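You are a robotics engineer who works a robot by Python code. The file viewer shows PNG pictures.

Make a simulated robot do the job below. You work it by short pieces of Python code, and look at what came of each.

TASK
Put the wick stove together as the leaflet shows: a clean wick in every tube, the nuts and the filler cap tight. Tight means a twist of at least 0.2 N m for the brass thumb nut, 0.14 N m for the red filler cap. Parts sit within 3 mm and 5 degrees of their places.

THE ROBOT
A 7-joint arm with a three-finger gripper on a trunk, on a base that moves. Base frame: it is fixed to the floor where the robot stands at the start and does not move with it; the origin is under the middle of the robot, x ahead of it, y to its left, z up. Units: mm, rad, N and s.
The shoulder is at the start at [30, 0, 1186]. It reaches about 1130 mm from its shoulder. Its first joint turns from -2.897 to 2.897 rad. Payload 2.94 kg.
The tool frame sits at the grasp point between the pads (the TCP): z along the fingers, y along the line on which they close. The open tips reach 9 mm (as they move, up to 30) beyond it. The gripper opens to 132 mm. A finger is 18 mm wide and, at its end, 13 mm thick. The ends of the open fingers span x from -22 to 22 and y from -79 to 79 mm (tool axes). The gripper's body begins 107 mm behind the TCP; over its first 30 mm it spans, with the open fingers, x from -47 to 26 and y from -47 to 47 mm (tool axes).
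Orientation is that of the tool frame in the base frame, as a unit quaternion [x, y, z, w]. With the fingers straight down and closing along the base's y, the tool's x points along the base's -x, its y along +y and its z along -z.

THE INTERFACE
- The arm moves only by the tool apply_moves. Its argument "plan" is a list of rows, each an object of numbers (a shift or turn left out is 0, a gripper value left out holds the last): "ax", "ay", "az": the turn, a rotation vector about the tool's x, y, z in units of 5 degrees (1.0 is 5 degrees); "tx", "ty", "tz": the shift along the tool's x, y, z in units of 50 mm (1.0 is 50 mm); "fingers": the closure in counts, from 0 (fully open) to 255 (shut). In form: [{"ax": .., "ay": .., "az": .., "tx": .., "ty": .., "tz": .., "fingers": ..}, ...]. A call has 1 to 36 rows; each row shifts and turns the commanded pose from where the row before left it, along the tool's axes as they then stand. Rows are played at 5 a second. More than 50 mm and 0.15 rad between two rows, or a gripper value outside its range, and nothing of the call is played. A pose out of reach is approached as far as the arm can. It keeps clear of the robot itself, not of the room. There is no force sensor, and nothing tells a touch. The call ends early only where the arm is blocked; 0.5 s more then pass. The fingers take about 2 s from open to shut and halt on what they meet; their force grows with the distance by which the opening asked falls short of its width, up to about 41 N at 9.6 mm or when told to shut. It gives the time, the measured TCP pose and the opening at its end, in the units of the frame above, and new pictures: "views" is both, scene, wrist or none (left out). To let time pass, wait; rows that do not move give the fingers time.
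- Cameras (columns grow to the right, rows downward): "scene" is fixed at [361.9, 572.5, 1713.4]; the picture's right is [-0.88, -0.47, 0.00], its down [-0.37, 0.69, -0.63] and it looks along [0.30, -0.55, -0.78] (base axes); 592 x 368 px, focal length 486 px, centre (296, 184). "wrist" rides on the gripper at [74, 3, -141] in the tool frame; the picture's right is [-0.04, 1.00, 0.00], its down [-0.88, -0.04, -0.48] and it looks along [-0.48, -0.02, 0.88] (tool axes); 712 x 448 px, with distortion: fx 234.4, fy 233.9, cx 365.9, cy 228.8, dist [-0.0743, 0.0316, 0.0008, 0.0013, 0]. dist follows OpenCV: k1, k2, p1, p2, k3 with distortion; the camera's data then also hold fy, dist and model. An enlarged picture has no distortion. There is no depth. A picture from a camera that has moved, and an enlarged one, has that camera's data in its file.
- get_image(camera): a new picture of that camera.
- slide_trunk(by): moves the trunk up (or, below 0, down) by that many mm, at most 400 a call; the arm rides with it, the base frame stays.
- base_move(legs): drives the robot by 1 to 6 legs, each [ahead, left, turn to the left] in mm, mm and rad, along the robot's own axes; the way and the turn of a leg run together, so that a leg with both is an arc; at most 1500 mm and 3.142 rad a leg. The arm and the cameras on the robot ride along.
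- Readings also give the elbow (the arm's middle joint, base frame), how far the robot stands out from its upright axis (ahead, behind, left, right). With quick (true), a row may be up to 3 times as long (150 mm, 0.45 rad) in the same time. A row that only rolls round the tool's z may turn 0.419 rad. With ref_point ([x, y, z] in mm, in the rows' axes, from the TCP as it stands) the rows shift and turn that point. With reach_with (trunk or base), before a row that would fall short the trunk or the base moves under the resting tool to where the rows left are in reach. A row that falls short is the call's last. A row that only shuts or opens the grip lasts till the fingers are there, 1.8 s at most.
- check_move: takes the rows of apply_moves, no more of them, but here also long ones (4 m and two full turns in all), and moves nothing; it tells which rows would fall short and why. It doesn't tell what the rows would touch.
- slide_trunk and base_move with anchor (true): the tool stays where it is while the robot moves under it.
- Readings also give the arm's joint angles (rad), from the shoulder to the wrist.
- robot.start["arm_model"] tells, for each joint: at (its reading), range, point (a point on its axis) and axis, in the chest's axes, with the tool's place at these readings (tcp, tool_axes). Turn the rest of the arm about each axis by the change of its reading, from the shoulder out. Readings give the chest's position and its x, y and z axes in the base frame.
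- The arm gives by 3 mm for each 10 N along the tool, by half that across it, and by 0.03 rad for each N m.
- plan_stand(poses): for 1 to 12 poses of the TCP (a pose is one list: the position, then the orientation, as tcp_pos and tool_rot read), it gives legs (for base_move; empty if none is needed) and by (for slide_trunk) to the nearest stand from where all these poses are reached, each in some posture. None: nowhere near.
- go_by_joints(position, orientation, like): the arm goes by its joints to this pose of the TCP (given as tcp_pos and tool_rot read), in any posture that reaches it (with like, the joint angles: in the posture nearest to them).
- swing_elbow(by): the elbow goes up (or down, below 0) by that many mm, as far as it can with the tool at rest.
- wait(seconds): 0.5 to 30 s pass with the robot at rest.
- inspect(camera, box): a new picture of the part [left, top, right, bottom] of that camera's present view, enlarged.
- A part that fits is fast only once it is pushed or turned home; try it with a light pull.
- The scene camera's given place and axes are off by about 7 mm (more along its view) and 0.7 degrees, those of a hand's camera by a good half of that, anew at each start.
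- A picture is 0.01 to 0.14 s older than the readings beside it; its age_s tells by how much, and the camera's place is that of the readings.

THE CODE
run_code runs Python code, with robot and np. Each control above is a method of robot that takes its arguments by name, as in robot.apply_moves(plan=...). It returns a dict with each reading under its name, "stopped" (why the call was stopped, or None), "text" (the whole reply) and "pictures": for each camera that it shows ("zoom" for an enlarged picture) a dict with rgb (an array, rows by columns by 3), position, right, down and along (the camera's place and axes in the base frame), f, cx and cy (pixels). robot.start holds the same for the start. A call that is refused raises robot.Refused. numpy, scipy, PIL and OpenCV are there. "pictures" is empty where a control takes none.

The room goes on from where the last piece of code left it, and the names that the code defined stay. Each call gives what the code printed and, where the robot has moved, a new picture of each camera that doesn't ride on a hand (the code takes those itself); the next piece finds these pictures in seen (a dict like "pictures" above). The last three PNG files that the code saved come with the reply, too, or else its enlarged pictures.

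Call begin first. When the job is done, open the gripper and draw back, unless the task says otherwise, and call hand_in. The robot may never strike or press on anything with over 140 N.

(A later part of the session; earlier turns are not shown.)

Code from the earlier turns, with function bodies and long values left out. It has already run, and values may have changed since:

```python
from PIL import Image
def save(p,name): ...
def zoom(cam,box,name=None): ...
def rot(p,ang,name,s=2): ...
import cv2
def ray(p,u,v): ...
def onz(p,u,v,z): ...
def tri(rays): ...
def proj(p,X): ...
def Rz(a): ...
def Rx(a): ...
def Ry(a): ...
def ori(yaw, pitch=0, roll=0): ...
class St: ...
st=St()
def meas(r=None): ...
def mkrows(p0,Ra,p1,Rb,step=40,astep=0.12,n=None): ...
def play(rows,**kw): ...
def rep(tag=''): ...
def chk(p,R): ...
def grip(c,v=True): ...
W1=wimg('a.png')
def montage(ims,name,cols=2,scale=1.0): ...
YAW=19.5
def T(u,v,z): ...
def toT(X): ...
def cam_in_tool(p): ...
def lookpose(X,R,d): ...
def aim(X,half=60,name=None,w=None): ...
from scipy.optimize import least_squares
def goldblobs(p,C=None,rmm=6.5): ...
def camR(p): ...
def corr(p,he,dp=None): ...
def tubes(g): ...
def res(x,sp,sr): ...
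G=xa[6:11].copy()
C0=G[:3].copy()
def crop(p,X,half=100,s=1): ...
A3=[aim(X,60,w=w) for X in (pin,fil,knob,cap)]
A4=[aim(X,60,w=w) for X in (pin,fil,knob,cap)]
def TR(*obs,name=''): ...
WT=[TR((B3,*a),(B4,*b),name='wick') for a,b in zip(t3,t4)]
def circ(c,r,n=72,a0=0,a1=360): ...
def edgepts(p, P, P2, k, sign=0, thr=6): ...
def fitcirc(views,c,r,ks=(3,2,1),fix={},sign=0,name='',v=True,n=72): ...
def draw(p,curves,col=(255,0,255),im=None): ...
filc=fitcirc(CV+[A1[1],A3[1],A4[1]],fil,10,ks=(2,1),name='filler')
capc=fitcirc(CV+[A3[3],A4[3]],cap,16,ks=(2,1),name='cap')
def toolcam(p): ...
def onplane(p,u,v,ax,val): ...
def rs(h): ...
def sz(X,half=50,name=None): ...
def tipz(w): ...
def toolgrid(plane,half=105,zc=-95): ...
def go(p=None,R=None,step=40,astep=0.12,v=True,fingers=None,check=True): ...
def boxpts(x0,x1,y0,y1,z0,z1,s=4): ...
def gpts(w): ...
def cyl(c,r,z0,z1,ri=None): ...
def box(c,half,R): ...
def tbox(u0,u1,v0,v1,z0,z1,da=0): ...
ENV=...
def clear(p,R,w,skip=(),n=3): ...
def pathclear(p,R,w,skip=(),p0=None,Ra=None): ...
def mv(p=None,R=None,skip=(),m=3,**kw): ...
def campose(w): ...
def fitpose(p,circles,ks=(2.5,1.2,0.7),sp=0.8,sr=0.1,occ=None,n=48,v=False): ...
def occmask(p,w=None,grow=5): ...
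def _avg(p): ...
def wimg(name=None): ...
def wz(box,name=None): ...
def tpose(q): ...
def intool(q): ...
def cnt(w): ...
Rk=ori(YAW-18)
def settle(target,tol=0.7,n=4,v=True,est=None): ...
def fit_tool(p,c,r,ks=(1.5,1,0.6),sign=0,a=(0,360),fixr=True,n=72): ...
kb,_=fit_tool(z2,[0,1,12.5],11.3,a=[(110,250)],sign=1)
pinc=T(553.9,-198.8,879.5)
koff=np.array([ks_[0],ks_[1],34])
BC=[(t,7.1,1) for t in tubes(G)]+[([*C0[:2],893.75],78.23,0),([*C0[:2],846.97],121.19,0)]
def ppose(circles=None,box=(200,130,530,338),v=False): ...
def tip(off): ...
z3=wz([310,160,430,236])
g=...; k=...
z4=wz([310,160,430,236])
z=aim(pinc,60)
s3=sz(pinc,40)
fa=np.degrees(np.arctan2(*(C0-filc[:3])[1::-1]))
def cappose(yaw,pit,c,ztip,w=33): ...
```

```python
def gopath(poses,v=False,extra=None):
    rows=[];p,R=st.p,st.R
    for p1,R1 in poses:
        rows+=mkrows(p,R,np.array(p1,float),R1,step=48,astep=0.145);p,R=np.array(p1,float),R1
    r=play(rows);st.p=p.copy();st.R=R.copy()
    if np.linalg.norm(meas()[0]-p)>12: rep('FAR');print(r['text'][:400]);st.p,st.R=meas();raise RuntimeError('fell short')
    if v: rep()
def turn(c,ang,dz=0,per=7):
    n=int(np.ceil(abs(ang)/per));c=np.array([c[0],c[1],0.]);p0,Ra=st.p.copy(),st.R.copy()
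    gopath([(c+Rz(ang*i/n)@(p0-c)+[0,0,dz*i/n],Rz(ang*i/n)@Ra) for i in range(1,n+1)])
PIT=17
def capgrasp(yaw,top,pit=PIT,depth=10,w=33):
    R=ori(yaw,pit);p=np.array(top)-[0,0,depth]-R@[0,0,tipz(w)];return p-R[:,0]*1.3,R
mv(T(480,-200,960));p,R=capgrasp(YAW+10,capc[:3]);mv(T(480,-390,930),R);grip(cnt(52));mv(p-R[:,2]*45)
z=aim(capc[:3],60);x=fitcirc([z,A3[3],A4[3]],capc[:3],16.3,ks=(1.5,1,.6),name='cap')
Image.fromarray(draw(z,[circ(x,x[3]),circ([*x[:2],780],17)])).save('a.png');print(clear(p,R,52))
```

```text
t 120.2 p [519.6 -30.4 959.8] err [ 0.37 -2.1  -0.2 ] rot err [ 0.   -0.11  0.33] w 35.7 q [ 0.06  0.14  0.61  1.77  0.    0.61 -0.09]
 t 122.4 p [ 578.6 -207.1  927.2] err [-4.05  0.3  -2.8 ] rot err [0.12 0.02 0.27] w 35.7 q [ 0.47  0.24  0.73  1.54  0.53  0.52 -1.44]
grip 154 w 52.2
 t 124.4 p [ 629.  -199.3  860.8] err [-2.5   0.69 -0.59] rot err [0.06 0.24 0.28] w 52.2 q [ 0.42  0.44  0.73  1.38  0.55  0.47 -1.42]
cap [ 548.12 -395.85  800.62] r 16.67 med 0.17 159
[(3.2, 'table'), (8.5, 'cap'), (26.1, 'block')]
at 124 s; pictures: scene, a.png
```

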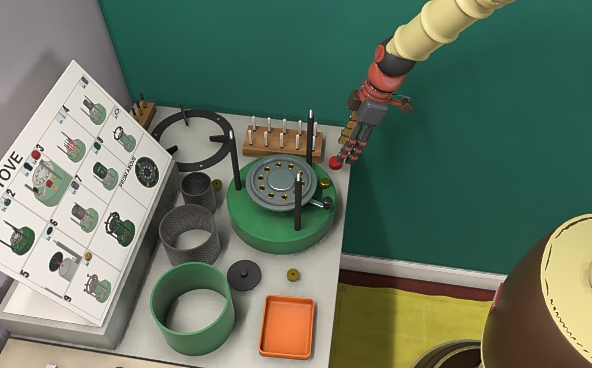

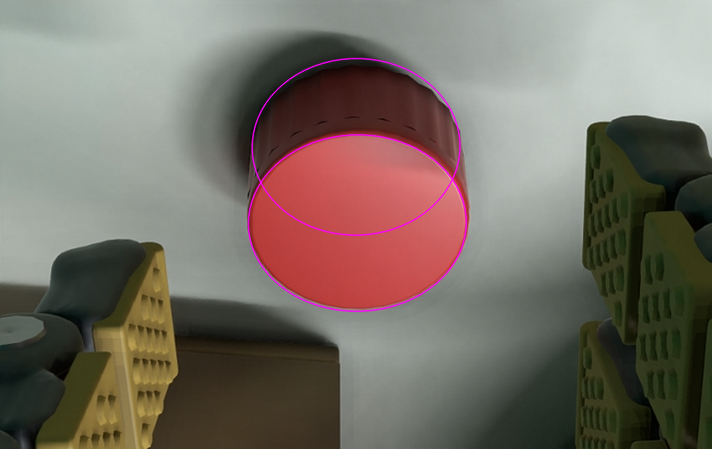

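```python
x=fitcirc([z],x[:3],16.7,fix={2:799.5},ks=(1,.6),name='cap');capc=x
p,R=capgrasp(YAW+10,capc[:3]);settle(p-R[:,2]*45,n=2);mv(st.p+R[:,2]*45,skip=('cap',),m=0,step=15);settle(p)
z0=aim(capc[:3],60);grip(cnt(31));grip(cnt(27));z1=aim(capc[:3],60);tg0=tpose(z1)
mv(st.p+[0,0,60],skip=('cap',),m=0,step=20);del ENV['cap'];z2=wz([300,160,440,248]);t,R=tpose(z2)
x=fitcirc([z2],t+capc[:3]-tg0[0],16.7,fix={2:(t+capc[:3]-tg0[0])[2]},ks=(1.5,1,.6),name='cap');coff=R.T@(x[:3]-t);print(coff,R.T@(capc[:3]-tg0[0]))
montage([z0,draw(z2,[circ(x,16.7),circ(x[:3]-[0,0,18.5],17)])],'a.png')
```

```text
cap [ 548.69 -395.78  799.5 ] r 16.71 med 0.07 101
settled 1 err [-0.05 -0.6  -0.53]
 t 125.9 p [ 643.7 -195.3  819.3] err [-1.53 -0.86  0.65] rot err [ 0.02 -0.01  0.15] w 52.2 q [ 0.41  0.53  0.75  1.31  0.59  0.44 -1.45]
settled 1 err [ 0.54 -0.25 -0.3 ]
grip 195 w 33.1
grip 203 w 33.1
 t 129.5 p [ 642.6 -193.6  875.9] err [-1.9  -0.76 -1.81] rot err [ 0.02 -0.01  0.15] w 33.1 q [ 0.41  0.43  0.71  1.37  0.52  0.5  -1.37]
cap [ 548.31 -395.6   857.83] r 16.66 med 0.03 91
[-1.98  0.18 19.79] [-1.48  0.84 19.63]
at 129 s; pictures: scene, a.png
```

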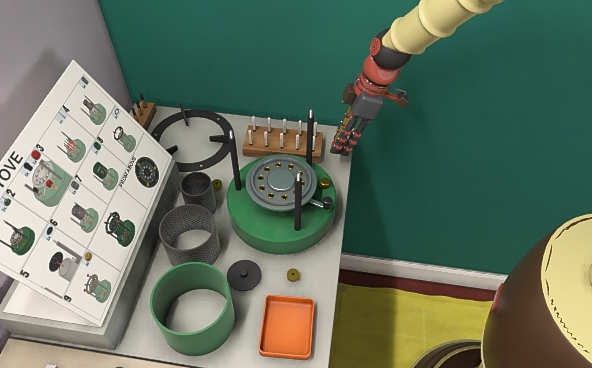

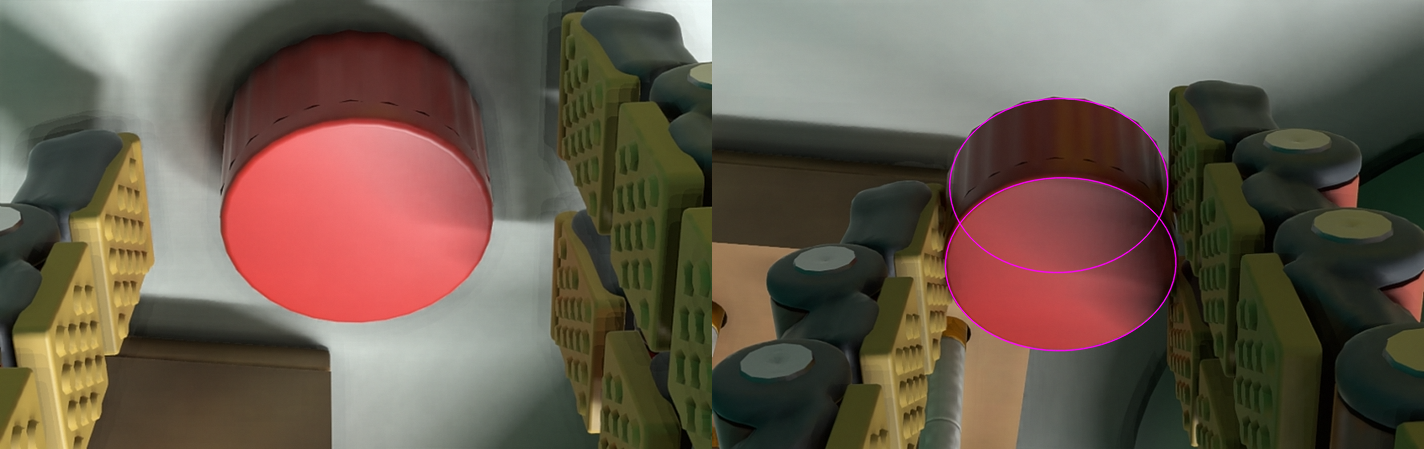

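```python
Y0=fa+34;Rc=ori(Y0,PIT);ftop=filc[:3].copy()
mv(T(490,-390,930));p=ftop+[0,0,19+40]-Rc@coff;mv(p+T(-50,-20,0),Rc);mv(p);
FC=BC+[(filc[:3],10.8,0)]
z=wz([230,130,500,300]);q,x=fitpose(z,BC,occ=occmask(z),v=True,sp=.5);print(fitcirc([q],ftop,10.8,fix={2:860.84},ks=(1.5,.8)))
im=draw(q,[circ(c,r) for c,r,_ in FC])
mv(ftop+[0,0,19+6]-Rc@coff,skip=('filler',),m=1.5,step=20);settle(ftop+[0,0,19+4],est=lambda:tip(coff),tol=0.5,n=6)
montage([im,wz([300,160,440,248]),sz(ftop,40)],'a.png')
```

```text
t 130.3 p [ 589.9 -206.1  927.1] err [-2.18 -2.04 -2.9 ] rot err [ 0.01 -0.01  0.26] w 33.1 q [ 0.46  0.26  0.73  1.51  0.51  0.53 -1.41]
 t 132.1 p [ 580.7 -113.8  937.7] err [-2.32 -0.17 -0.49] rot err [ 0.32 -0.29  0.04] w 33.1 q [ 0.35  0.27  0.74  1.45  0.45  0.76 -2.03]
 t 133.4 p [621.3 -77.5 938. ] err [-2.17  0.59 -0.19] rot err [ 0.25 -0.2   0.05] w 33.1 q [ 0.27  0.34  0.71  1.38  0.44  0.78 -1.94]
fit [-0.24  0.07  0.81  0.04  0.04 -0.02] 245 0.33936084275993744
 [ 565.73 -275.07  860.84] r 10.63 med 0.04 102
[625.1  -70.45 860.84  10.63]
 t 134.3 p [623.1 -78.8 905.2] err [-0.37 -0.71  1.01] rot err [ 0.25 -0.2   0.05] w 33.1 q [ 0.27  0.39  0.73  1.35  0.46  0.73 -1.97]
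settled 5 err [ 0.28 -0.19 -0.02]
at 137 s; pictures: scene, a.png
```

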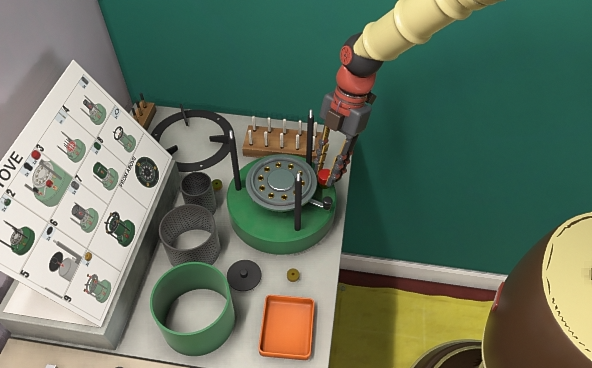

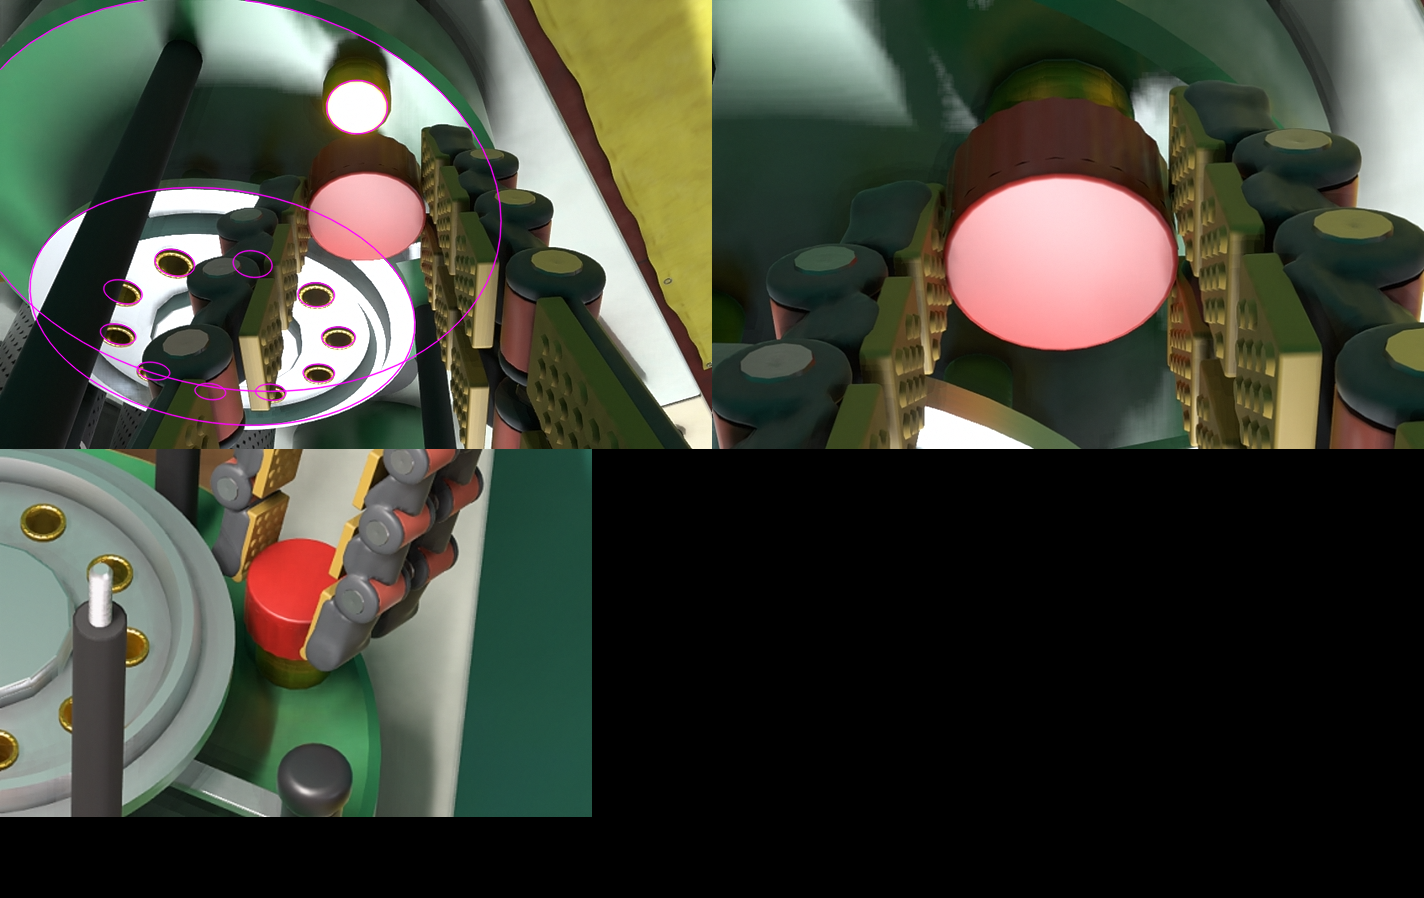

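```python
def state(off):
    t,R=ppose();return t+R@off,t-st.p
k,g0=state(coff);print(k-ftop,g0)
for i in range(11):
    e=(ftop-k)*[1,1,0];go(st.p+[0,0,-2]+(e*0.5 if i<3 else 0),v=False);k,g=state(coff);print(i,k-ftop,'give',g-g0)
    if (g-g0)[2]>2.2: break
montage([wz([300,160,440,248]),sz(ftop,40)],'a.png',scale=.7)
```

```text
[ 0.26 -0.18 23.03] [-1.69  0.51  0.99]
0 [-0.09  0.2  21.18] give [-0.25  0.26  0.13]
1 [ 0.2  -0.54 18.4 ] give [-0.01 -0.41 -0.66]
2 [-0.12 -0.22 15.7 ] give [-0.28 -0.31 -1.34]
3 [ 0.25 -0.12 14.37] give [ 0.13 -0.24 -0.69]
4 [-0.94 -1.49 11.13] give [-1.08 -1.53 -1.89]
5 [ 0.13  0.31 10.12] give [ 0.01  0.2  -0.93]
6 [0.43 0.77 7.96] give [ 0.28  0.63 -1.1 ]
7 [0.08 0.94 7.5 ] give [-0.04  0.8   0.44]
8 [0.12 0.97 7.39] give [-0.02  0.81  2.32]
at 141 s; pictures: scene, a.png
```

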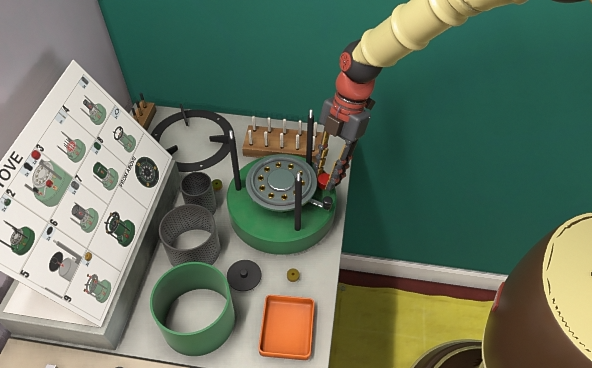

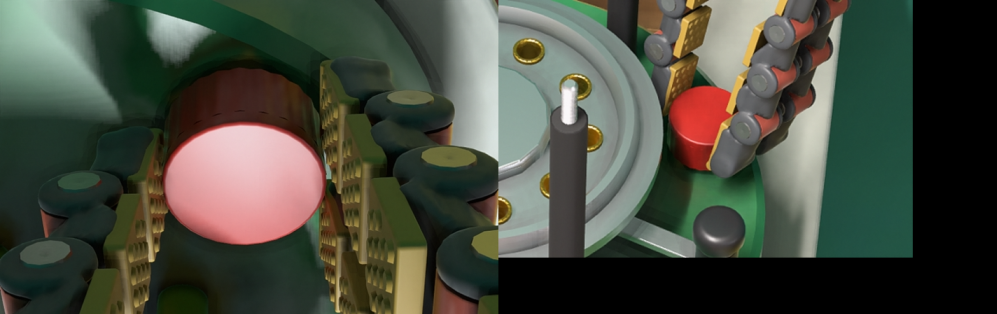

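```python
def unwrap(q,c,r,zs,a0,span=70,da=0.5):
    a=np.radians(a0+np.arange(-span,span,da));Z,A=np.meshgrid(zs,a,indexing='ij')
    P=np.stack([c[0]+r*np.cos(A),c[1]+r*np.sin(A),Z],-1);uv=proj(q,P.reshape(-1,3)).reshape(*A.shape,2).astype(np.float32)
    return cv2.remap(q['rgb'],uv[...,0],uv[...,1],cv2.INTER_CUBIC)
def yawof(R): return np.degrees(np.arctan2(-R[0,1],R[1,1]))
def capview():
    t,R=ppose();z=wz([305,160,435,242]);z['position']=st.q['position'];z['right'],z['down'],z['along']=camR(st.q).T
    x=fitcirc([z],t+R@coff,16.7,fix={2:(t+R@coff)[2]},ks=(1.5,.7),v=False)
    u=unwrap(z,x,17,x[2]-np.arange(-1,21,0.25),yawof(R)+180)
    return t,R,x,u
def capstroke(total,n,dz=-0.05):
    U=[]
    for i in range(n+1):
        if i: turn(ftop,-total/n,dz)
        t,R,x,u=capview();U.append(u);print(i,'yaw',round(yawof(R)-fa,2),'lag',round(yawof(R)-yawof(st.R),2),'cap',x[:3]-ftop,'give',t-st.p-g0)
    return U
go(st.p+[0,0,0.8],v=False);U=capstroke(48,6);montage(U,'a.png',cols=2,scale=1.5)
```

```text
0 yaw 34.13 lag 0.13 cap [0.21 0.98 7.36] give [-0.01  0.8   1.49]
1 yaw 26.08 lag 0.08 cap [1.39 0.33 6.21] give [1.28 0.47 0.44]
2 yaw 18.41 lag 0.41 cap [-0.02  1.58  7.29] give [0.1  1.84 1.55]
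3 yaw 10.21 lag 0.21 cap [0.5  1.16 7.13] give [0.62 1.54 1.43]
4 yaw 2.02 lag 0.02 cap [0.66 1.04 7.54] give [0.95 1.61 1.92]
5 yaw -5.57 lag 0.43 cap [1.1  0.65 7.02] give [1.47 1.42 1.41]
6 yaw -13.6 lag 0.4 cap [1.14 0.58 6.99] give [1.65 1.42 1.44]
at 146 s; pictures: scene, a.png
```

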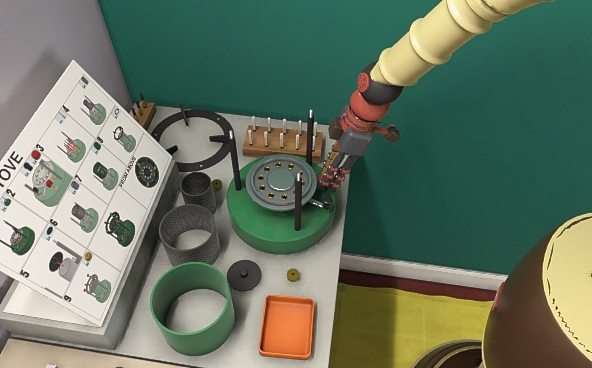

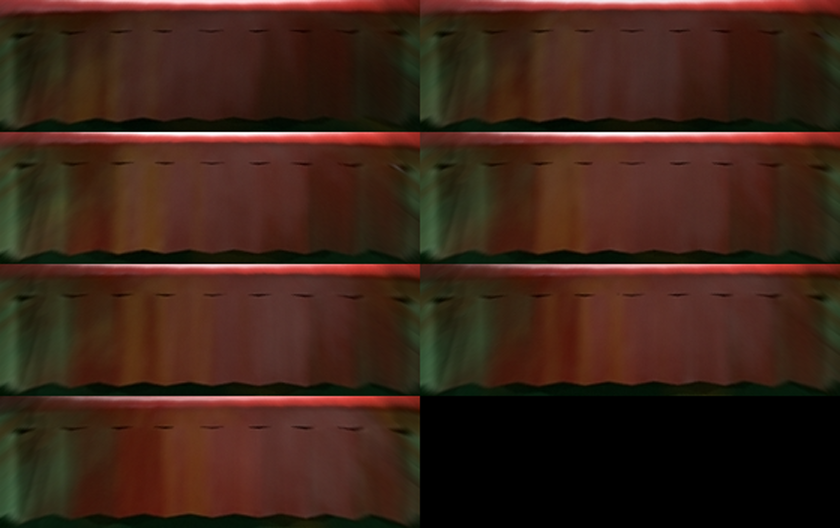

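```python
def phase(u,per=15.0):
    g=u[...,0].astype(float);h=(g-cv2.GaussianBlur(g,(0,0),3))[14:30,40:-40];s=np.minimum(h,0).sum(0);s-=s.mean();a=(np.arange(len(s))+40)*0.5-70
    f=(-s*np.hanning(len(s))*np.exp(2j*np.pi*a/per)).sum();return round(float(np.angle(f)/2/np.pi*per),1),round(float(abs(f)/len(s)),1)
print([phase(u) for u in U],[phase(U[3],p_)[1] for p_ in (14,15,15.65,16.36)])
CT=[48]
def capcycle(w_cmd,n=3,total=48,ztop=None):
    global coff
    grip(cnt(42),v=False);turn(ftop,total,per=8)
    z=aim(ftop,62);t,R=ppose();z['position']=st.q['position'];z['right'],z['down'],z['along']=camR(st.q).T
    x=fitcirc([z],[*ftop[:2],ztop],16.7,fix={0:ftop[0],1:ftop[1]},ks=(1.5,.7),v=False)
    x2=fitcirc([z],x[:3],16.7,fix={2:x[2]},ks=(.7,),v=False);print('free cap top',x[2]-ftop[2],x2[:2]-ftop[:2])
    top=np.array([*ftop[:2],x[2]]);p,R=capgrasp(Y0,top,depth=9.5);settle(p,est=lambda:ppose()[0],tol=0.7,n=3,v=False);t,R=ppose();coff=R.T@(top-t)
    w=grip(cnt(w_cmd),v=False);U=[];out=[]
    for i in range(n+1):
        if i: turn(ftop,-total/n,-0.3/n)
        t,R,x,u=capview();U.append(u);out.append((round(yawof(R)-yawof(st.R),2),phase(u)[0]))
    print('w',w,'(lag,phase)',[(float(a),b) for a,b in out],'cap',x[:3]-ftop);CT.append(total);return x[2],U
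zt,U=capcycle(30.3,ztop=ftop[2]+7)
zt,U2=capcycle(30.3,ztop=zt)
montage(U+U2,'a.png',cols=4)
```

```text
[(0.1, 4.0), (0.4, 4.4), (0.5, 5.5), (0.4, 5.5), (0.5, 5.2), (0.2, 5.5), (0.3, 6.2)] [3.9, 5.5, 5.8, 5.4]
free cap top 7.66906916872972 [0.34 0.01]
w 33.2 (lag,phase) [(-0.04, -2.5), (0.26, -2.1), (0.18, -2.4), (0.08, -2.6)] cap [0.4  0.05 7.69]
free cap top 7.656287115878172 [ 0.37 -0.01]
w 33.6 (lag,phase) [(0.14, -5.8), (-0.01, -4.2), (-0.07, -4.6), (0.07, -4.6)] cap [1.22 0.52 6.45]
at 160 s; pictures: scene, a.png
```

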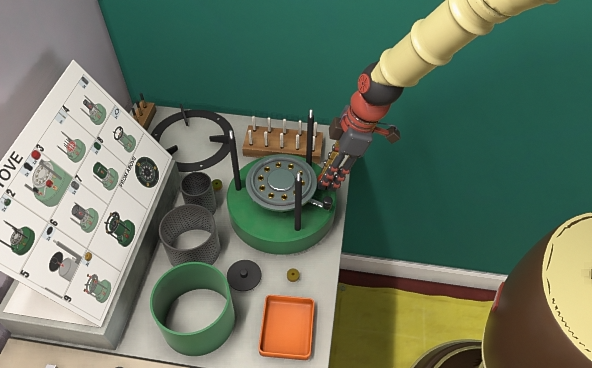

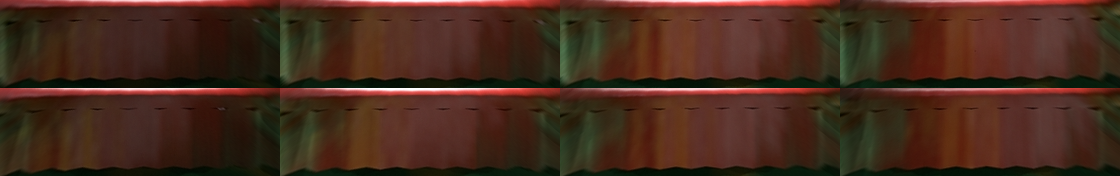

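```python
for k_ in range(3):
    zt,U=capcycle(30.3,n=5,ztop=zt)
print(sum(CT));montage([wz([300,160,440,248]),sz(ftop,40)],'a.png',scale=.7)
```

```text
free cap top 4.738789250004288 [ 0.04 -0.01]
w 33.1 (lag,phase) [(0.19, 5.9), (0.09, -7.3), (0.18, -6.8), (0.22, 3.5), (0.27, 6.2), (0.03, -0.2)] cap [ 0.59 -0.17  4.6 ]
free cap top 7.513560609872343 [0.12 0.01]
w 33.1 (lag,phase) [(0.1, 4.5), (0.02, 4.9), (-0.05, 4.9), (-0.09, 4.8), (0.38, 4.2), (0.41, 4.1)] cap [ 0.11 -0.03  7.29]
free cap top 6.775054902584543 [ 0.46 -0.1 ]
w 33.3 (lag,phase) [(-0.12, 1.5), (0.03, 1.7), (0.06, 1.7), (0.15, 1.4), (-0.02, 1.0), (0.25, 1.5)] cap [1.09 0.15 6.18]
288
at 184 s; pictures: scene, a.png
```

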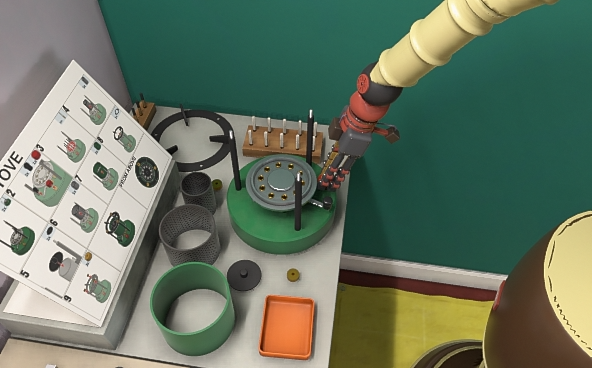

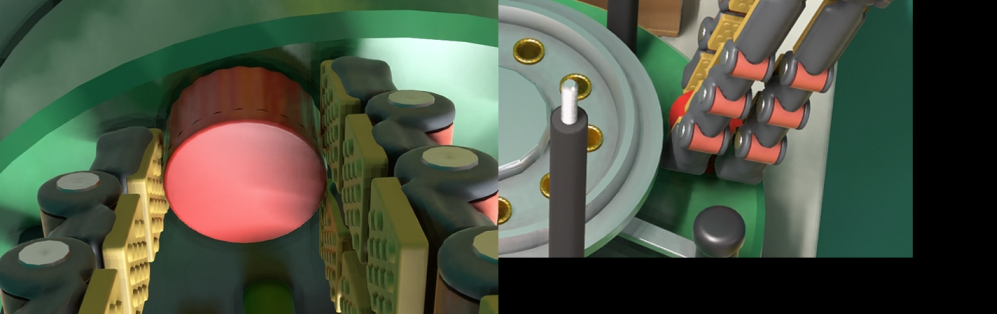

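```python
SC=[]
def redtop(s):
    im=s['rgb'].astype(float);red=np.clip((im[...,0]-im[...,1]-10)/60,0,1);u,v=proj(s,ftop+[0,0,7]).astype(int)
    col=red[v-70:v-10,u-10:u+10];return round(v-10-col.sum(0).mean(),2)
def capcycle(w_cmd,n=5,total=48,ztop=None):
    global coff
    grip(cnt(42),v=False);turn(ftop,total,per=8)
    s=sz(ftop,48);SC.append(s)
    top=np.array([*ftop[:2],ztop]);p,R=capgrasp(Y0,top,depth=9.5);settle(p,est=lambda:ppose()[0],tol=0.7,n=3,v=False);t,R=ppose();coff=R.T@(top-t)
    w=grip(cnt(w_cmd),v=False);U=[];out=[]
    for i in range(n+1):
        if i: turn(ftop,-total/n,-0.3/n)
        t,R,x,u=capview();U.append(u);out.append((round(yawof(R)-yawof(st.R),2),phase(u)[0]))
    print('scene edge',redtop(s),'w',w,'(lag,phase)',[(float(a),b) for a,b in out],'cap',x[:3]-ftop);CT.append(total);return U
for k_ in range(2):
    U=capcycle(30.3,ztop=ftop[2]+6.3-0.3*k_)
print(sum(CT));montage(SC,'a.png',scale=.7);montage(U,'b.png',cols=3)
```

```text
scene edge 135.5 w 33.3 (lag,phase) [(-0.09, -1.4), (0.28, -1.1), (0.45, -1.3), (0.1, -1.4), (0.24, -2.0), (0.01, -1.8)] cap [0.04 0.24 6.43]
scene edge 136.08 w 33.9 (lag,phase) [(0.07, -5.1), (0.24, -4.6), (0.13, -4.6), (-0.05, -4.9), (0.48, -5.0), (0.22, -4.6)] cap [1.47 0.62 4.85]
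384
at 200 s; pictures: scene, a.png, b.png
```

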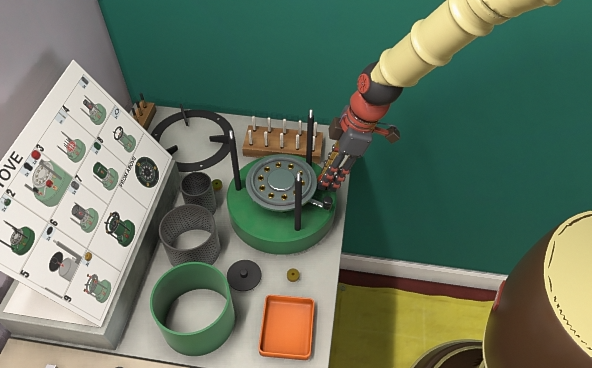

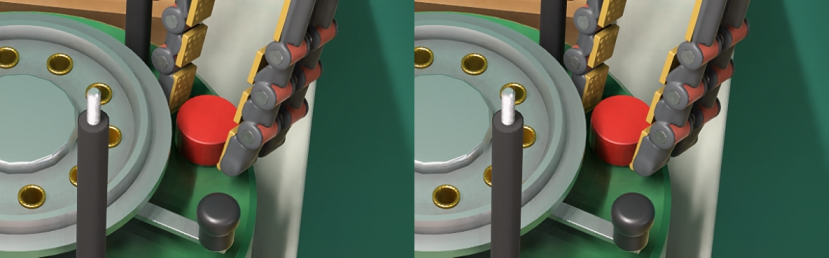

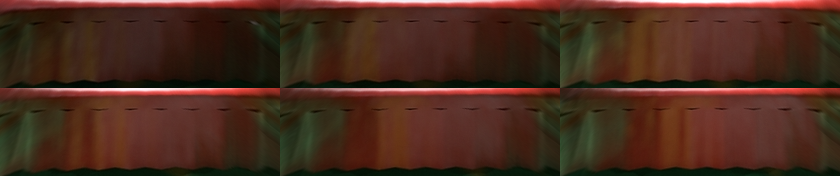

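```python
for k_ in range(3):
    U=capcycle(30.3,ztop=ftop[2]+5.3-0.3*k_)
    ph=np.array([phase(u)[0] for u in U]);d=(np.diff(ph)+7.5)%15-7.5
    if abs(d).max()>2: break
print(sum(CT));montage(U,'b.png',cols=3)
```

```text
scene edge 136.52 w 33.1 (lag,phase) [(-0.12, -7.3), (0.39, -7.1), (0.06, -7.1), (0.45, -7.2), (0.26, 7.3), (0.18, 7.5)] cap [0.34 0.16 5.83]
scene edge 137.02 w 33.6 (lag,phase) [(0.23, 4.4), (0.31, 4.8), (0.38, 4.4), (0.24, 4.3), (0.28, 3.9), (0.34, 4.1)] cap [1.12 0.32 4.58]
scene edge 137.42 w 33.7 (lag,phase) [(0.01, 1.3), (0.23, 1.8), (0.12, 1.6), (0.63, 1.4), (0.25, 1.4), (0.4, 1.5)] cap [0.67 0.01 4.98]
528
at 222 s; pictures: scene, b.png
```

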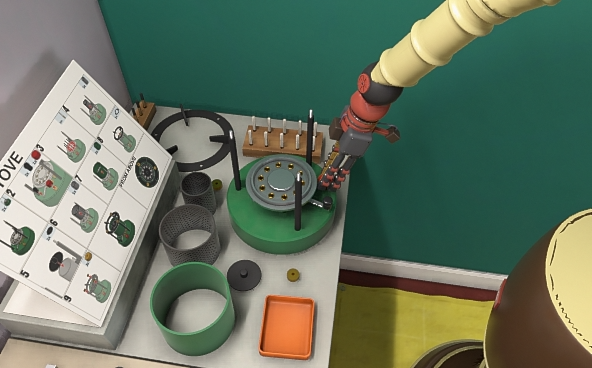

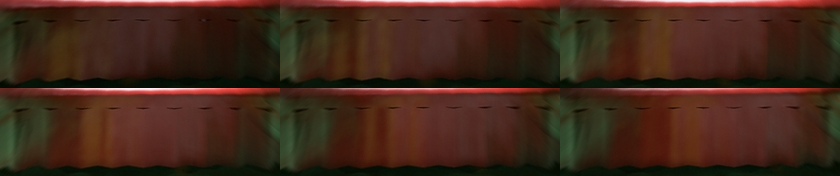

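```python
for k_ in range(3):
    U=capcycle(30.3,ztop=ftop[2]+4.6-0.27*k_)
    ph=np.array([phase(u)[0] for u in U]);d=(np.diff(ph)+7.5)%15-7.5
    if abs(d).max()>2: break
print(sum(CT));montage(U,'b.png',cols=3)
```

```text
scene edge 138.02 w 33.2 (lag,phase) [(0.26, -1.4), (0.05, -1.1), (0.07, -1.3), (0.18, -1.6), (0.29, -1.7), (0.24, -1.6)] cap [0.85 0.78 4.17]
scene edge 138.49 w 33.2 (lag,phase) [(0.19, -4.5), (0.16, -4.3), (0.03, -4.4), (0.61, -4.5), (0.5, -4.7), (0.2, -4.9)] cap [0.97 0.51 4.05]
scene edge 138.82 w 33.5 (lag,phase) [(0.28, 6.9), (0.28, 7.5), (0.56, 7.3), (0.25, 7.3), (0.54, 6.8), (0.38, 7.0)] cap [1.21 0.32 3.86]
672
at 245 s; pictures: scene, b.png
```

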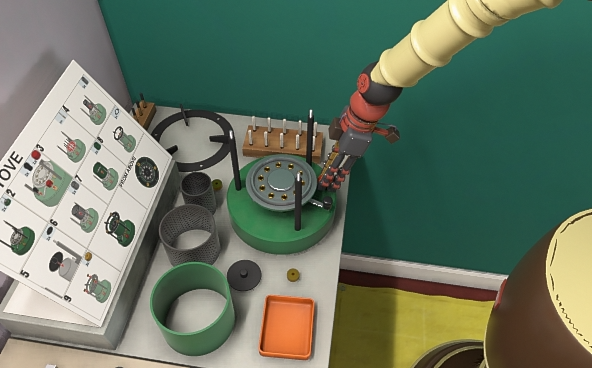

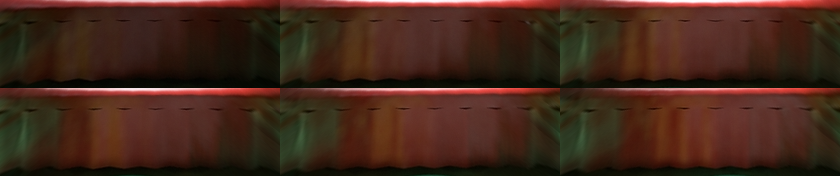

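```python
_cg=capgrasp
def capgrasp(yaw,top,pit=PIT,depth=10,w=33): return _cg(yaw,top,pit,8.3,w)
for k_ in range(3):
    U=capcycle(30.3,ztop=ftop[2]+3.7-0.27*k_)
    ph=np.array([phase(u)[0] for u in U]);d=(np.diff(ph)+7.5)%15-7.5
    if abs(d).max()>2: break
print(sum(CT));montage(U,'b.png',cols=3)
```

```text
scene edge 139.37 w 33.3 (lag,phase) [(0.16, 4.8), (0.1, 5.1), (0.17, 4.9), (0.41, 5.1), (0.55, 7.0), (0.63, -7.1)] cap [-0.17 -0.57  3.7 ]
scene edge 139.77 w 33.1 (lag,phase) [(-0.01, -2.0), (0.47, 6.7), (0.48, 0.5), (0.19, -7.5), (0.62, -0.0), (0.63, -5.2)] cap [1.1  0.27 3.55]
768
at 261 s; pictures: scene, b.png
```

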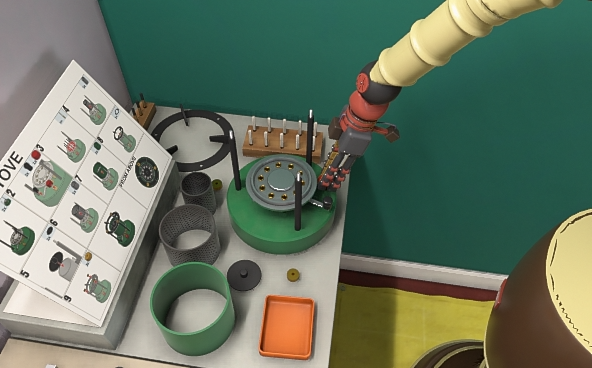

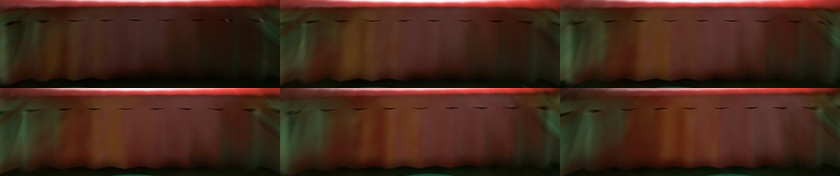

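```python
def stovefit(s=None,v=True):
    s=s or sz(C0,75);return s
def shift(a,b,box):
    x0,y0,x1,y1=box;A=a['rgb'][y0:y1,x0:x1].mean(2).astype(np.float32);B=b['rgb'][y0:y1,x0:x1].mean(2).astype(np.float32)
    M=np.eye(2,3,dtype=np.float32);cv2.findTransformECC(A,B,M,cv2.MOTION_TRANSLATION,(3,100,1e-6),None,3);return M[:,2]
def relrot(a,b):
    # rotation of the hand about the vertical between two wrist pictures, from the static background
    ga=cv2.cvtColor(a['rgb'],cv2.COLOR_RGB2GRAY);gb=cv2.cvtColor(b['rgb'],cv2.COLOR_RGB2GRAY)
    m=(~occmask(a,33,8)&~occmask(a,42,8)).astype(np.uint8);m[370:]=0
    p0=cv2.goodFeaturesToTrack(ga,400,0.005,6,mask=m);p1,ok,_=cv2.calcOpticalFlowPyrLK(ga,gb,p0,None,winSize=(15,15));ok=ok[:,0]>0;p0=p0[ok,0];p1=p1[ok,0]
    X=[]
    for u,v in p0:
        P=onz(a,u,v,800);X.append(P if toT(P)[0]>500 else onz(a,u,v,0))
    X=np.array(X);good=np.array([ray(a,u,v)[1][2]<-0.15 for u,v in p0])
    s=least_squares(lambda y:(proj(corr(a,np.zeros(6),y),X[good])-p1[good]).ravel(),np.zeros(6),loss='cauchy',f_scale=0.1);return s.x
a=wimg();grip(cnt(42),v=False);b=wimg();print('spring back',relrot(a,b))
turn(ftop,48,per=8);s=sz(ftop,48);print('edge',redtop(s),'stove shift px',shift(SC[0],s,(0,50,200,330)),shift(SC[0],s,(270,265,360,368)))
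top=ftop+[0,0,3.3];p,R=capgrasp(Y0,top);settle(p,est=lambda:ppose()[0],tol=0.6,n=4,v=False);t,R=ppose();coff=R.T@(top-t)
grip(cnt(28));out=[]
for i in range(7):
    if i: turn(ftop,-4)
    t,R,x,u=capview();print(i,round(yawof(R)-yawof(st.R),2),phase(u)[0],x[:3]-ftop)
a=wimg();grip(cnt(42),v=False);b=wimg();print('spring back',relrot(a,b))
turn(ftop,24,per=8);s=sz(ftop,48);print('edge',redtop(s),'stove shift px',shift(SC[0],s,(0,50,200,330)),shift(SC[0],s,(270,265,360,368)))
```

```text
spring back [ 0.17  0.18 -0.36  0.21 -0.38 -0.38]
edge 139.84 stove shift px [ 0.06 -0.04] [ 0.07 -0.03]
grip 201 w 33.3
0 0.12 -7.2 [0.29 1.04 3.47]
1 0.48 -4.9 [-0.2   1.62  3.26]
2 0.36 -3.3 [ 0.62 -0.39  3.38]
3 0.82 -2.2 [0.24 1.56 2.85]
4 0.66 0.6 [0.56 0.98 3.43]
5 0.63 4.5 [0.79 1.41 2.65]
6 0.56 -6.3 [0.56 1.2  3.36]
spring back [-1.22  2.15  1.29 -0.21  0.1  -0.82]
edge 139.79 stove shift px [ 0.05 -0.02] [ 0.07 -0.  ]
at 271 s; pictures: scene, 829_zoom.png, 830_zoom.png, 835_zoom.png
```

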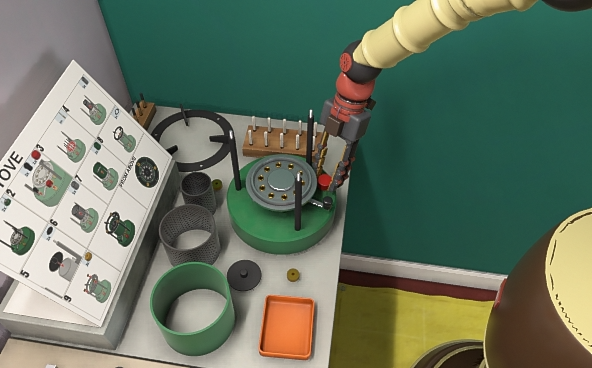

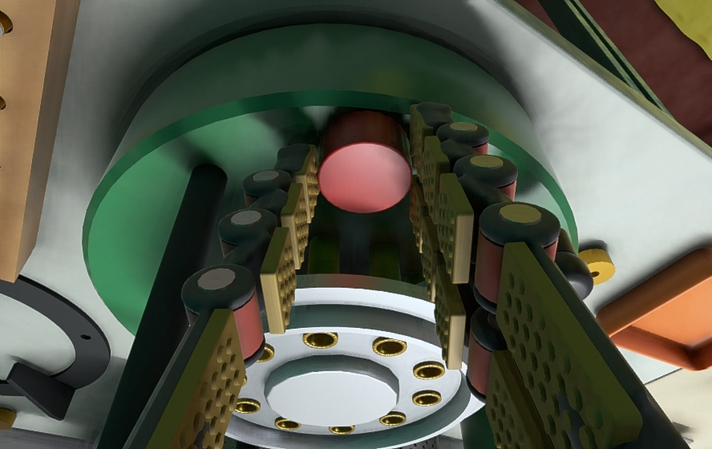

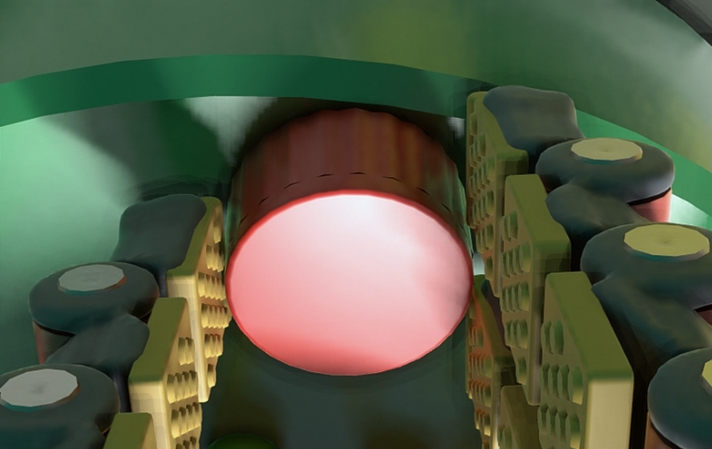

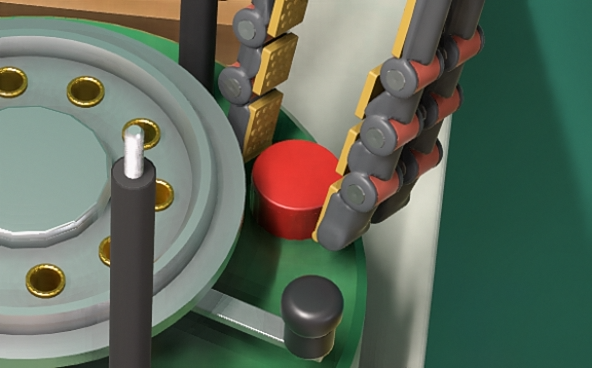

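```python
ENV['cap']=cyl(ftop,17.5,847,865);del ENV['filler']
turn(ftop,-20,per=8);mv(st.p-st.R[:,2]*60,skip=('cap','tank'),m=1,step=20);mv(T(480,-290,1000));mv(T(450,-150,1130),ori(YAW))
for u,v in [(320,131),(600,122),(440,145),(470,160),(316,148),(553,140),(355,20),(410,80),(478,10)]: print((u,v),toT(onz(W1,u,v,0)))
print(st.last['stands out'],st.last['robot x, y, heading'])
w=wimg('a.png')
```

```text
t 273.0 p [610.2 -92.8 940.4] err [-1.27 -1.65 -1.64] rot err [0.37 0.28 0.14] w 41.6 q [ 0.29  0.18  0.93  1.32  0.47  0.69 -1.65]
 t 274.1 p [ 550.1 -115.   998.9] err [ 0.83 -1.86 -1.1 ] rot err [0.42 0.18 0.13] w 41.6 q [ 0.37 -0.03  0.94  1.47  0.44  0.76 -1.69]
 t 275.9 p [ 475.3    5.3 1134.4] err [ 1.04 -3.52  4.4 ] rot err [0.32 0.17 0.31] w 41.6 q [-0.01 -0.28  0.74  1.68  0.    1.   -0.34]
(320, 131) [ 478.25 -472.58    0.  ]
(600, 122) [ 490.28 1071.68    0.  ]
(440, 145) [583.   194.67   0.  ]
(470, 160) [673.64 379.58   0.  ]
(316, 148) [ 567.83 -507.19    0.  ]
(553, 140) [574.68 843.71   0.  ]
(355, 20) [   1.41 -248.79    0.  ]
(410, 80) [255.66  13.65   0.  ]
(478, 10) [ -8.3  312.28   0.  ]
[524.0, 270.0, 275.0, 270.0] [-0.3, -2.6, -0.004]
at 276 s; pictures: scene, a.png
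```

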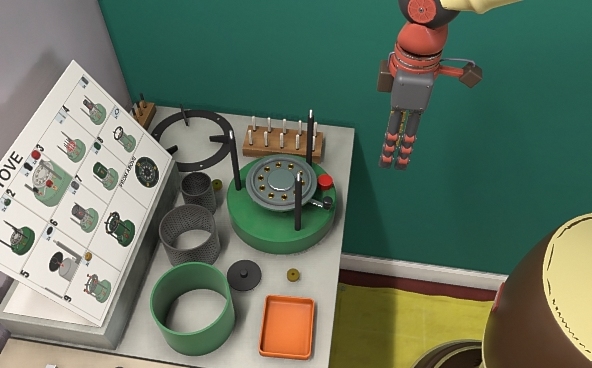

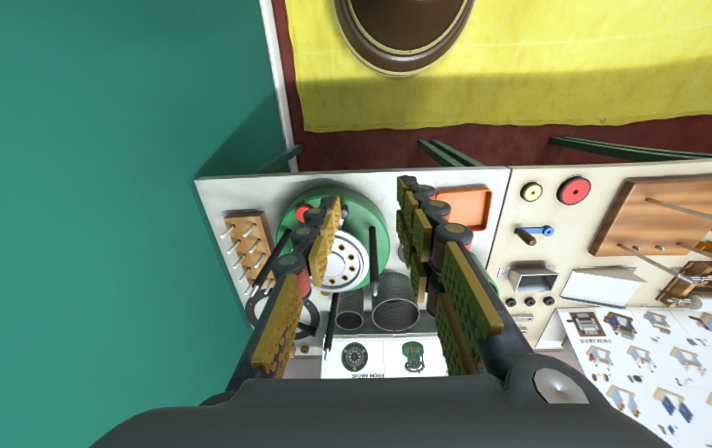

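```python
d=T(205,-160,0);r=robot.base_move(legs=[[float(d[0]),float(d[1]),0.0]]);st.last=r;print(r['text'])
st.p,st.R=meas();grip(0)
def regis(v=True):
    z=aim(C0,75);b=goldblobs(z);Xs=np.array([x[3] for x in b]);Tb=tubes(G)
    k=[np.argmin(np.linalg.norm(Tb-X,axis=1)) for X in Xs]
    s=least_squares(lambda y:np.r_[(proj(corr(z,np.zeros(6),y),Tb[k])-np.array([x[:2] for x in b])).ravel()/0.5,y[:3]/10,y[3:5]/0.1,y[5]/1],np.zeros(6),loss='soft_l1')
    if v: print(len(b),s.x,np.abs(s.fun[:-6]).mean()*0.5)
    return s.x
for yaw,pit in[(0,-10),(60,-10),(-60,-10)]:
    R=ori(YAW+yaw,pit);mv(lookpose(C0,R,365),R);regis()
Image.fromarray(np.zeros((8,8,3),np.uint8)).save('a.png')
```

```text
time_s: 278.4
tcp_pos: [724.3, -75.3, 1133.6]
tool_rot: [-0.173, 0.985, 0.004, -0.001]
gripper_width: 41.6
joint angles: [-0.007, -0.286, 0.742, 1.686, 0.009, 1.004, -0.346]
elbow: [354.9, -81.4, 1587.8]
trunk travel left (down, up): [-254.0, 286.0]
robot x, y, heading: [249.6, -81.6, 0.003]
stands out: [524.0, 292.0, 275.0, 270.0]
chest position: [252.0, -81.3, 1191.7]
chest axes: [[1.0, 0.0002, -0.0013], [-0.0002, 1.0, -0.0005], [0.0013, 0.0005, 1.0]]
grip 0 w 131.6
 t 281.3 p [ 634.2  -18.3 1088.5] err [-0.85 -0.45 -0.65] rot err [-0.29  0.2   0.07] w 131.6 q [-0.2  -0.33  0.78  1.82 -0.03  1.04 -0.13]
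10 [-0.16  0.15 -1.07 -0.01 -0.   -0.1 ] 0.06623007066679207
 t 283.6 p [ 683.7  -65.  1087.8] err [ 0.65 -0.02 -1.35] rot err [ 0.21 -0.12  0.  ] w 131.6 q [-0.15 -0.3   0.76  1.81 -0.2   0.93 -1.11]
10 [ 0.16  0.01  0.23  0.    0.   -0.11] 0.064105707887353
 t 288.2 p [ 650.8   45.8 1089.3] err [-1.06 -1.49  0.15] rot err [-0.08  0.17  0.01] w 131.6 q [-0.23 -0.28  0.74  1.81  0.17  0.99  0.84]
10 [ 0.09  0.58 -1.02 -0.01  0.01 -0.03] 0.08060068871184427
at 288 s; pictures: scene, a.png
```

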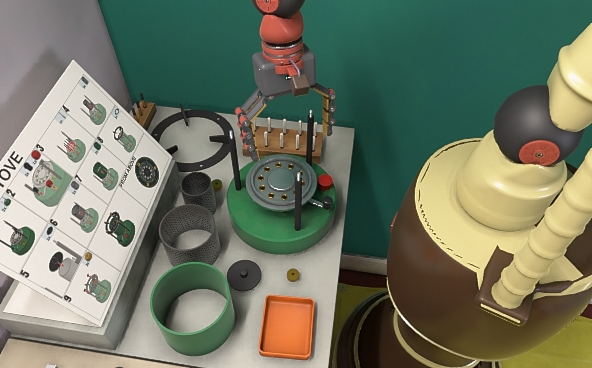

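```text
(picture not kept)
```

```python
Rw=ori(YAW+1.65);XW=6.5
grip(cnt(20));mv(T(640,-400,1090),Rw)
def wickpose(top,R,ztip,w=6.6): return np.array([top[0],top[1],ztip+tipz(w)])-R[:,0]*XW
p=wickpose(WT[5],Rw,885);mv(p+[0,0,60]);mv(p);settle(p,n=2)
z=wz([310,150,430,226])
Image.fromarray(draw(z,[circ([*w_[:2],859.8],2.6) for w_ in WT]+[circ([*w_[:2],810],4.5) for w_ in WT])).save('a.png');s=sz(WT[5],40,'b.png')
```

```text
grip 216 w 20.0
 t 292.8 p [ 736.5 -164.7 1090.2] err [-0.31 -1.28  0.2 ] rot err [0.   0.   0.17] w 20.0 q [ 0.18 -0.18  0.73  1.68  0.    0.92 -0.56]
 t 294.1 p [ 719.9 -179.9  971.6] err [-0.15  0.08 -0.22] rot err [0.18 0.27 0.05] w 20.0 q [ 0.22 -0.1   0.85  1.72  0.    0.67 -0.59]
 t 294.8 p [ 721.2 -182.7  913. ] err [ 1.15 -2.72  1.18] rot err [0.16 0.38 0.05] w 20.0 q [ 0.22 -0.01  0.91  1.69 -0.    0.56 -0.59]
settled 1 err [-0.59  1.38  0.78]
at 295 s; pictures: scene, a.png, b.png
```

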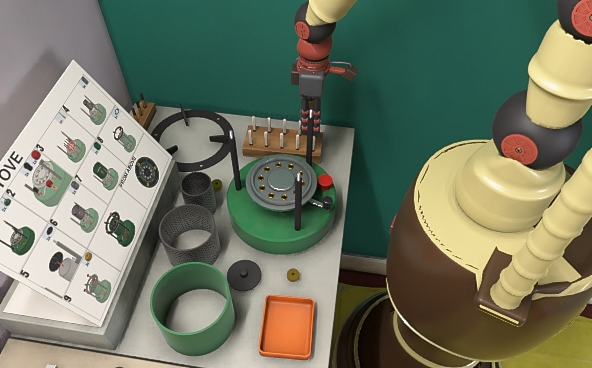

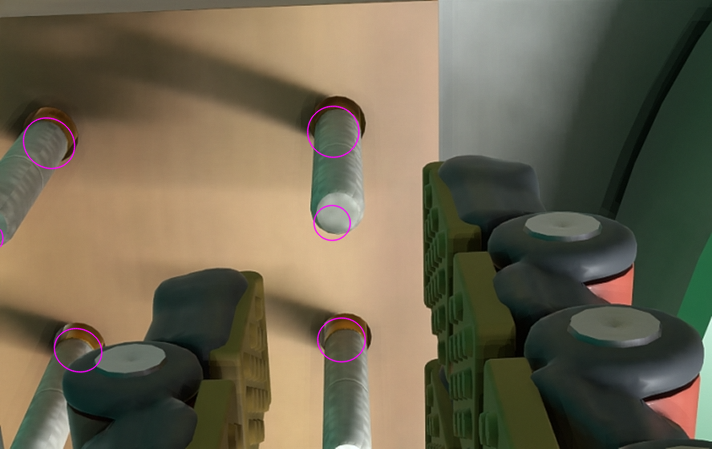

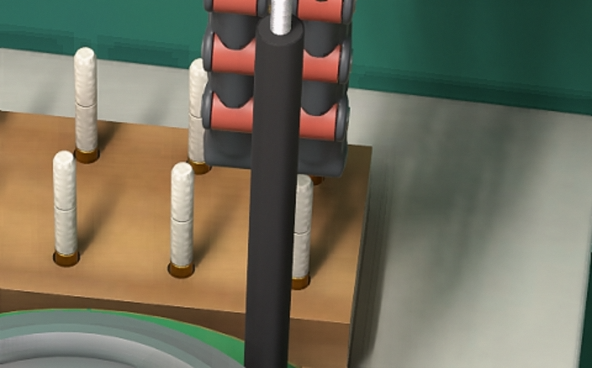

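```python
zA=z;grip(cnt(60));zA=wz([270,140,470,266])
mv(wickpose(WT[6],Rw,900));Rq=ori(YAW+1.65-90);mv(wickpose(WT[7],Rq,900),Rq);zB=wz([240,130,500,294])
mv(wickpose(WT[8],Rw,900),Rw);zC=wz([270,140,470,266])
def gridpts(g,z): return [np.array([g[0],g[1],z])+Rz(YAW+g[2])@[40*i,50*j,0] for j in (0,1) for i in range(5)]
g=np.r_[WT[0][:2],1.65]
montage([draw(q,[circ(c,2.6) for c in gridpts(g,859.8)]+[circ(c,5.2) for c in gridpts(g,810)]) for q in (zA,zB,zC)],'a.png')
```

```text
grip 138 w 59.9
 t 297.3 p [ 759.2 -167.7  928.1] err [ 2.11 -2.02  1.28] rot err [0.05 0.36 0.05] w 59.9 q [ 0.18  0.04  0.87  1.61 -0.01  0.62 -0.54]
 t 300.6 p [ 789.9 -160.7  926.3] err [-1.35 -0.94 -0.52] rot err [-0.12  0.22  0.04] w 59.9 q [ 0.15  0.12  0.83  1.54 -0.01  0.65  1.05]
 t 303.9 p [ 832.7 -137.4  927. ] err [ 0.   -0.76  0.18] rot err [0.11 0.02 0.05] w 59.9 q [ 0.1   0.21  0.79  1.45  0.    0.69 -0.48]
at 304 s; pictures: scene, a.png
```

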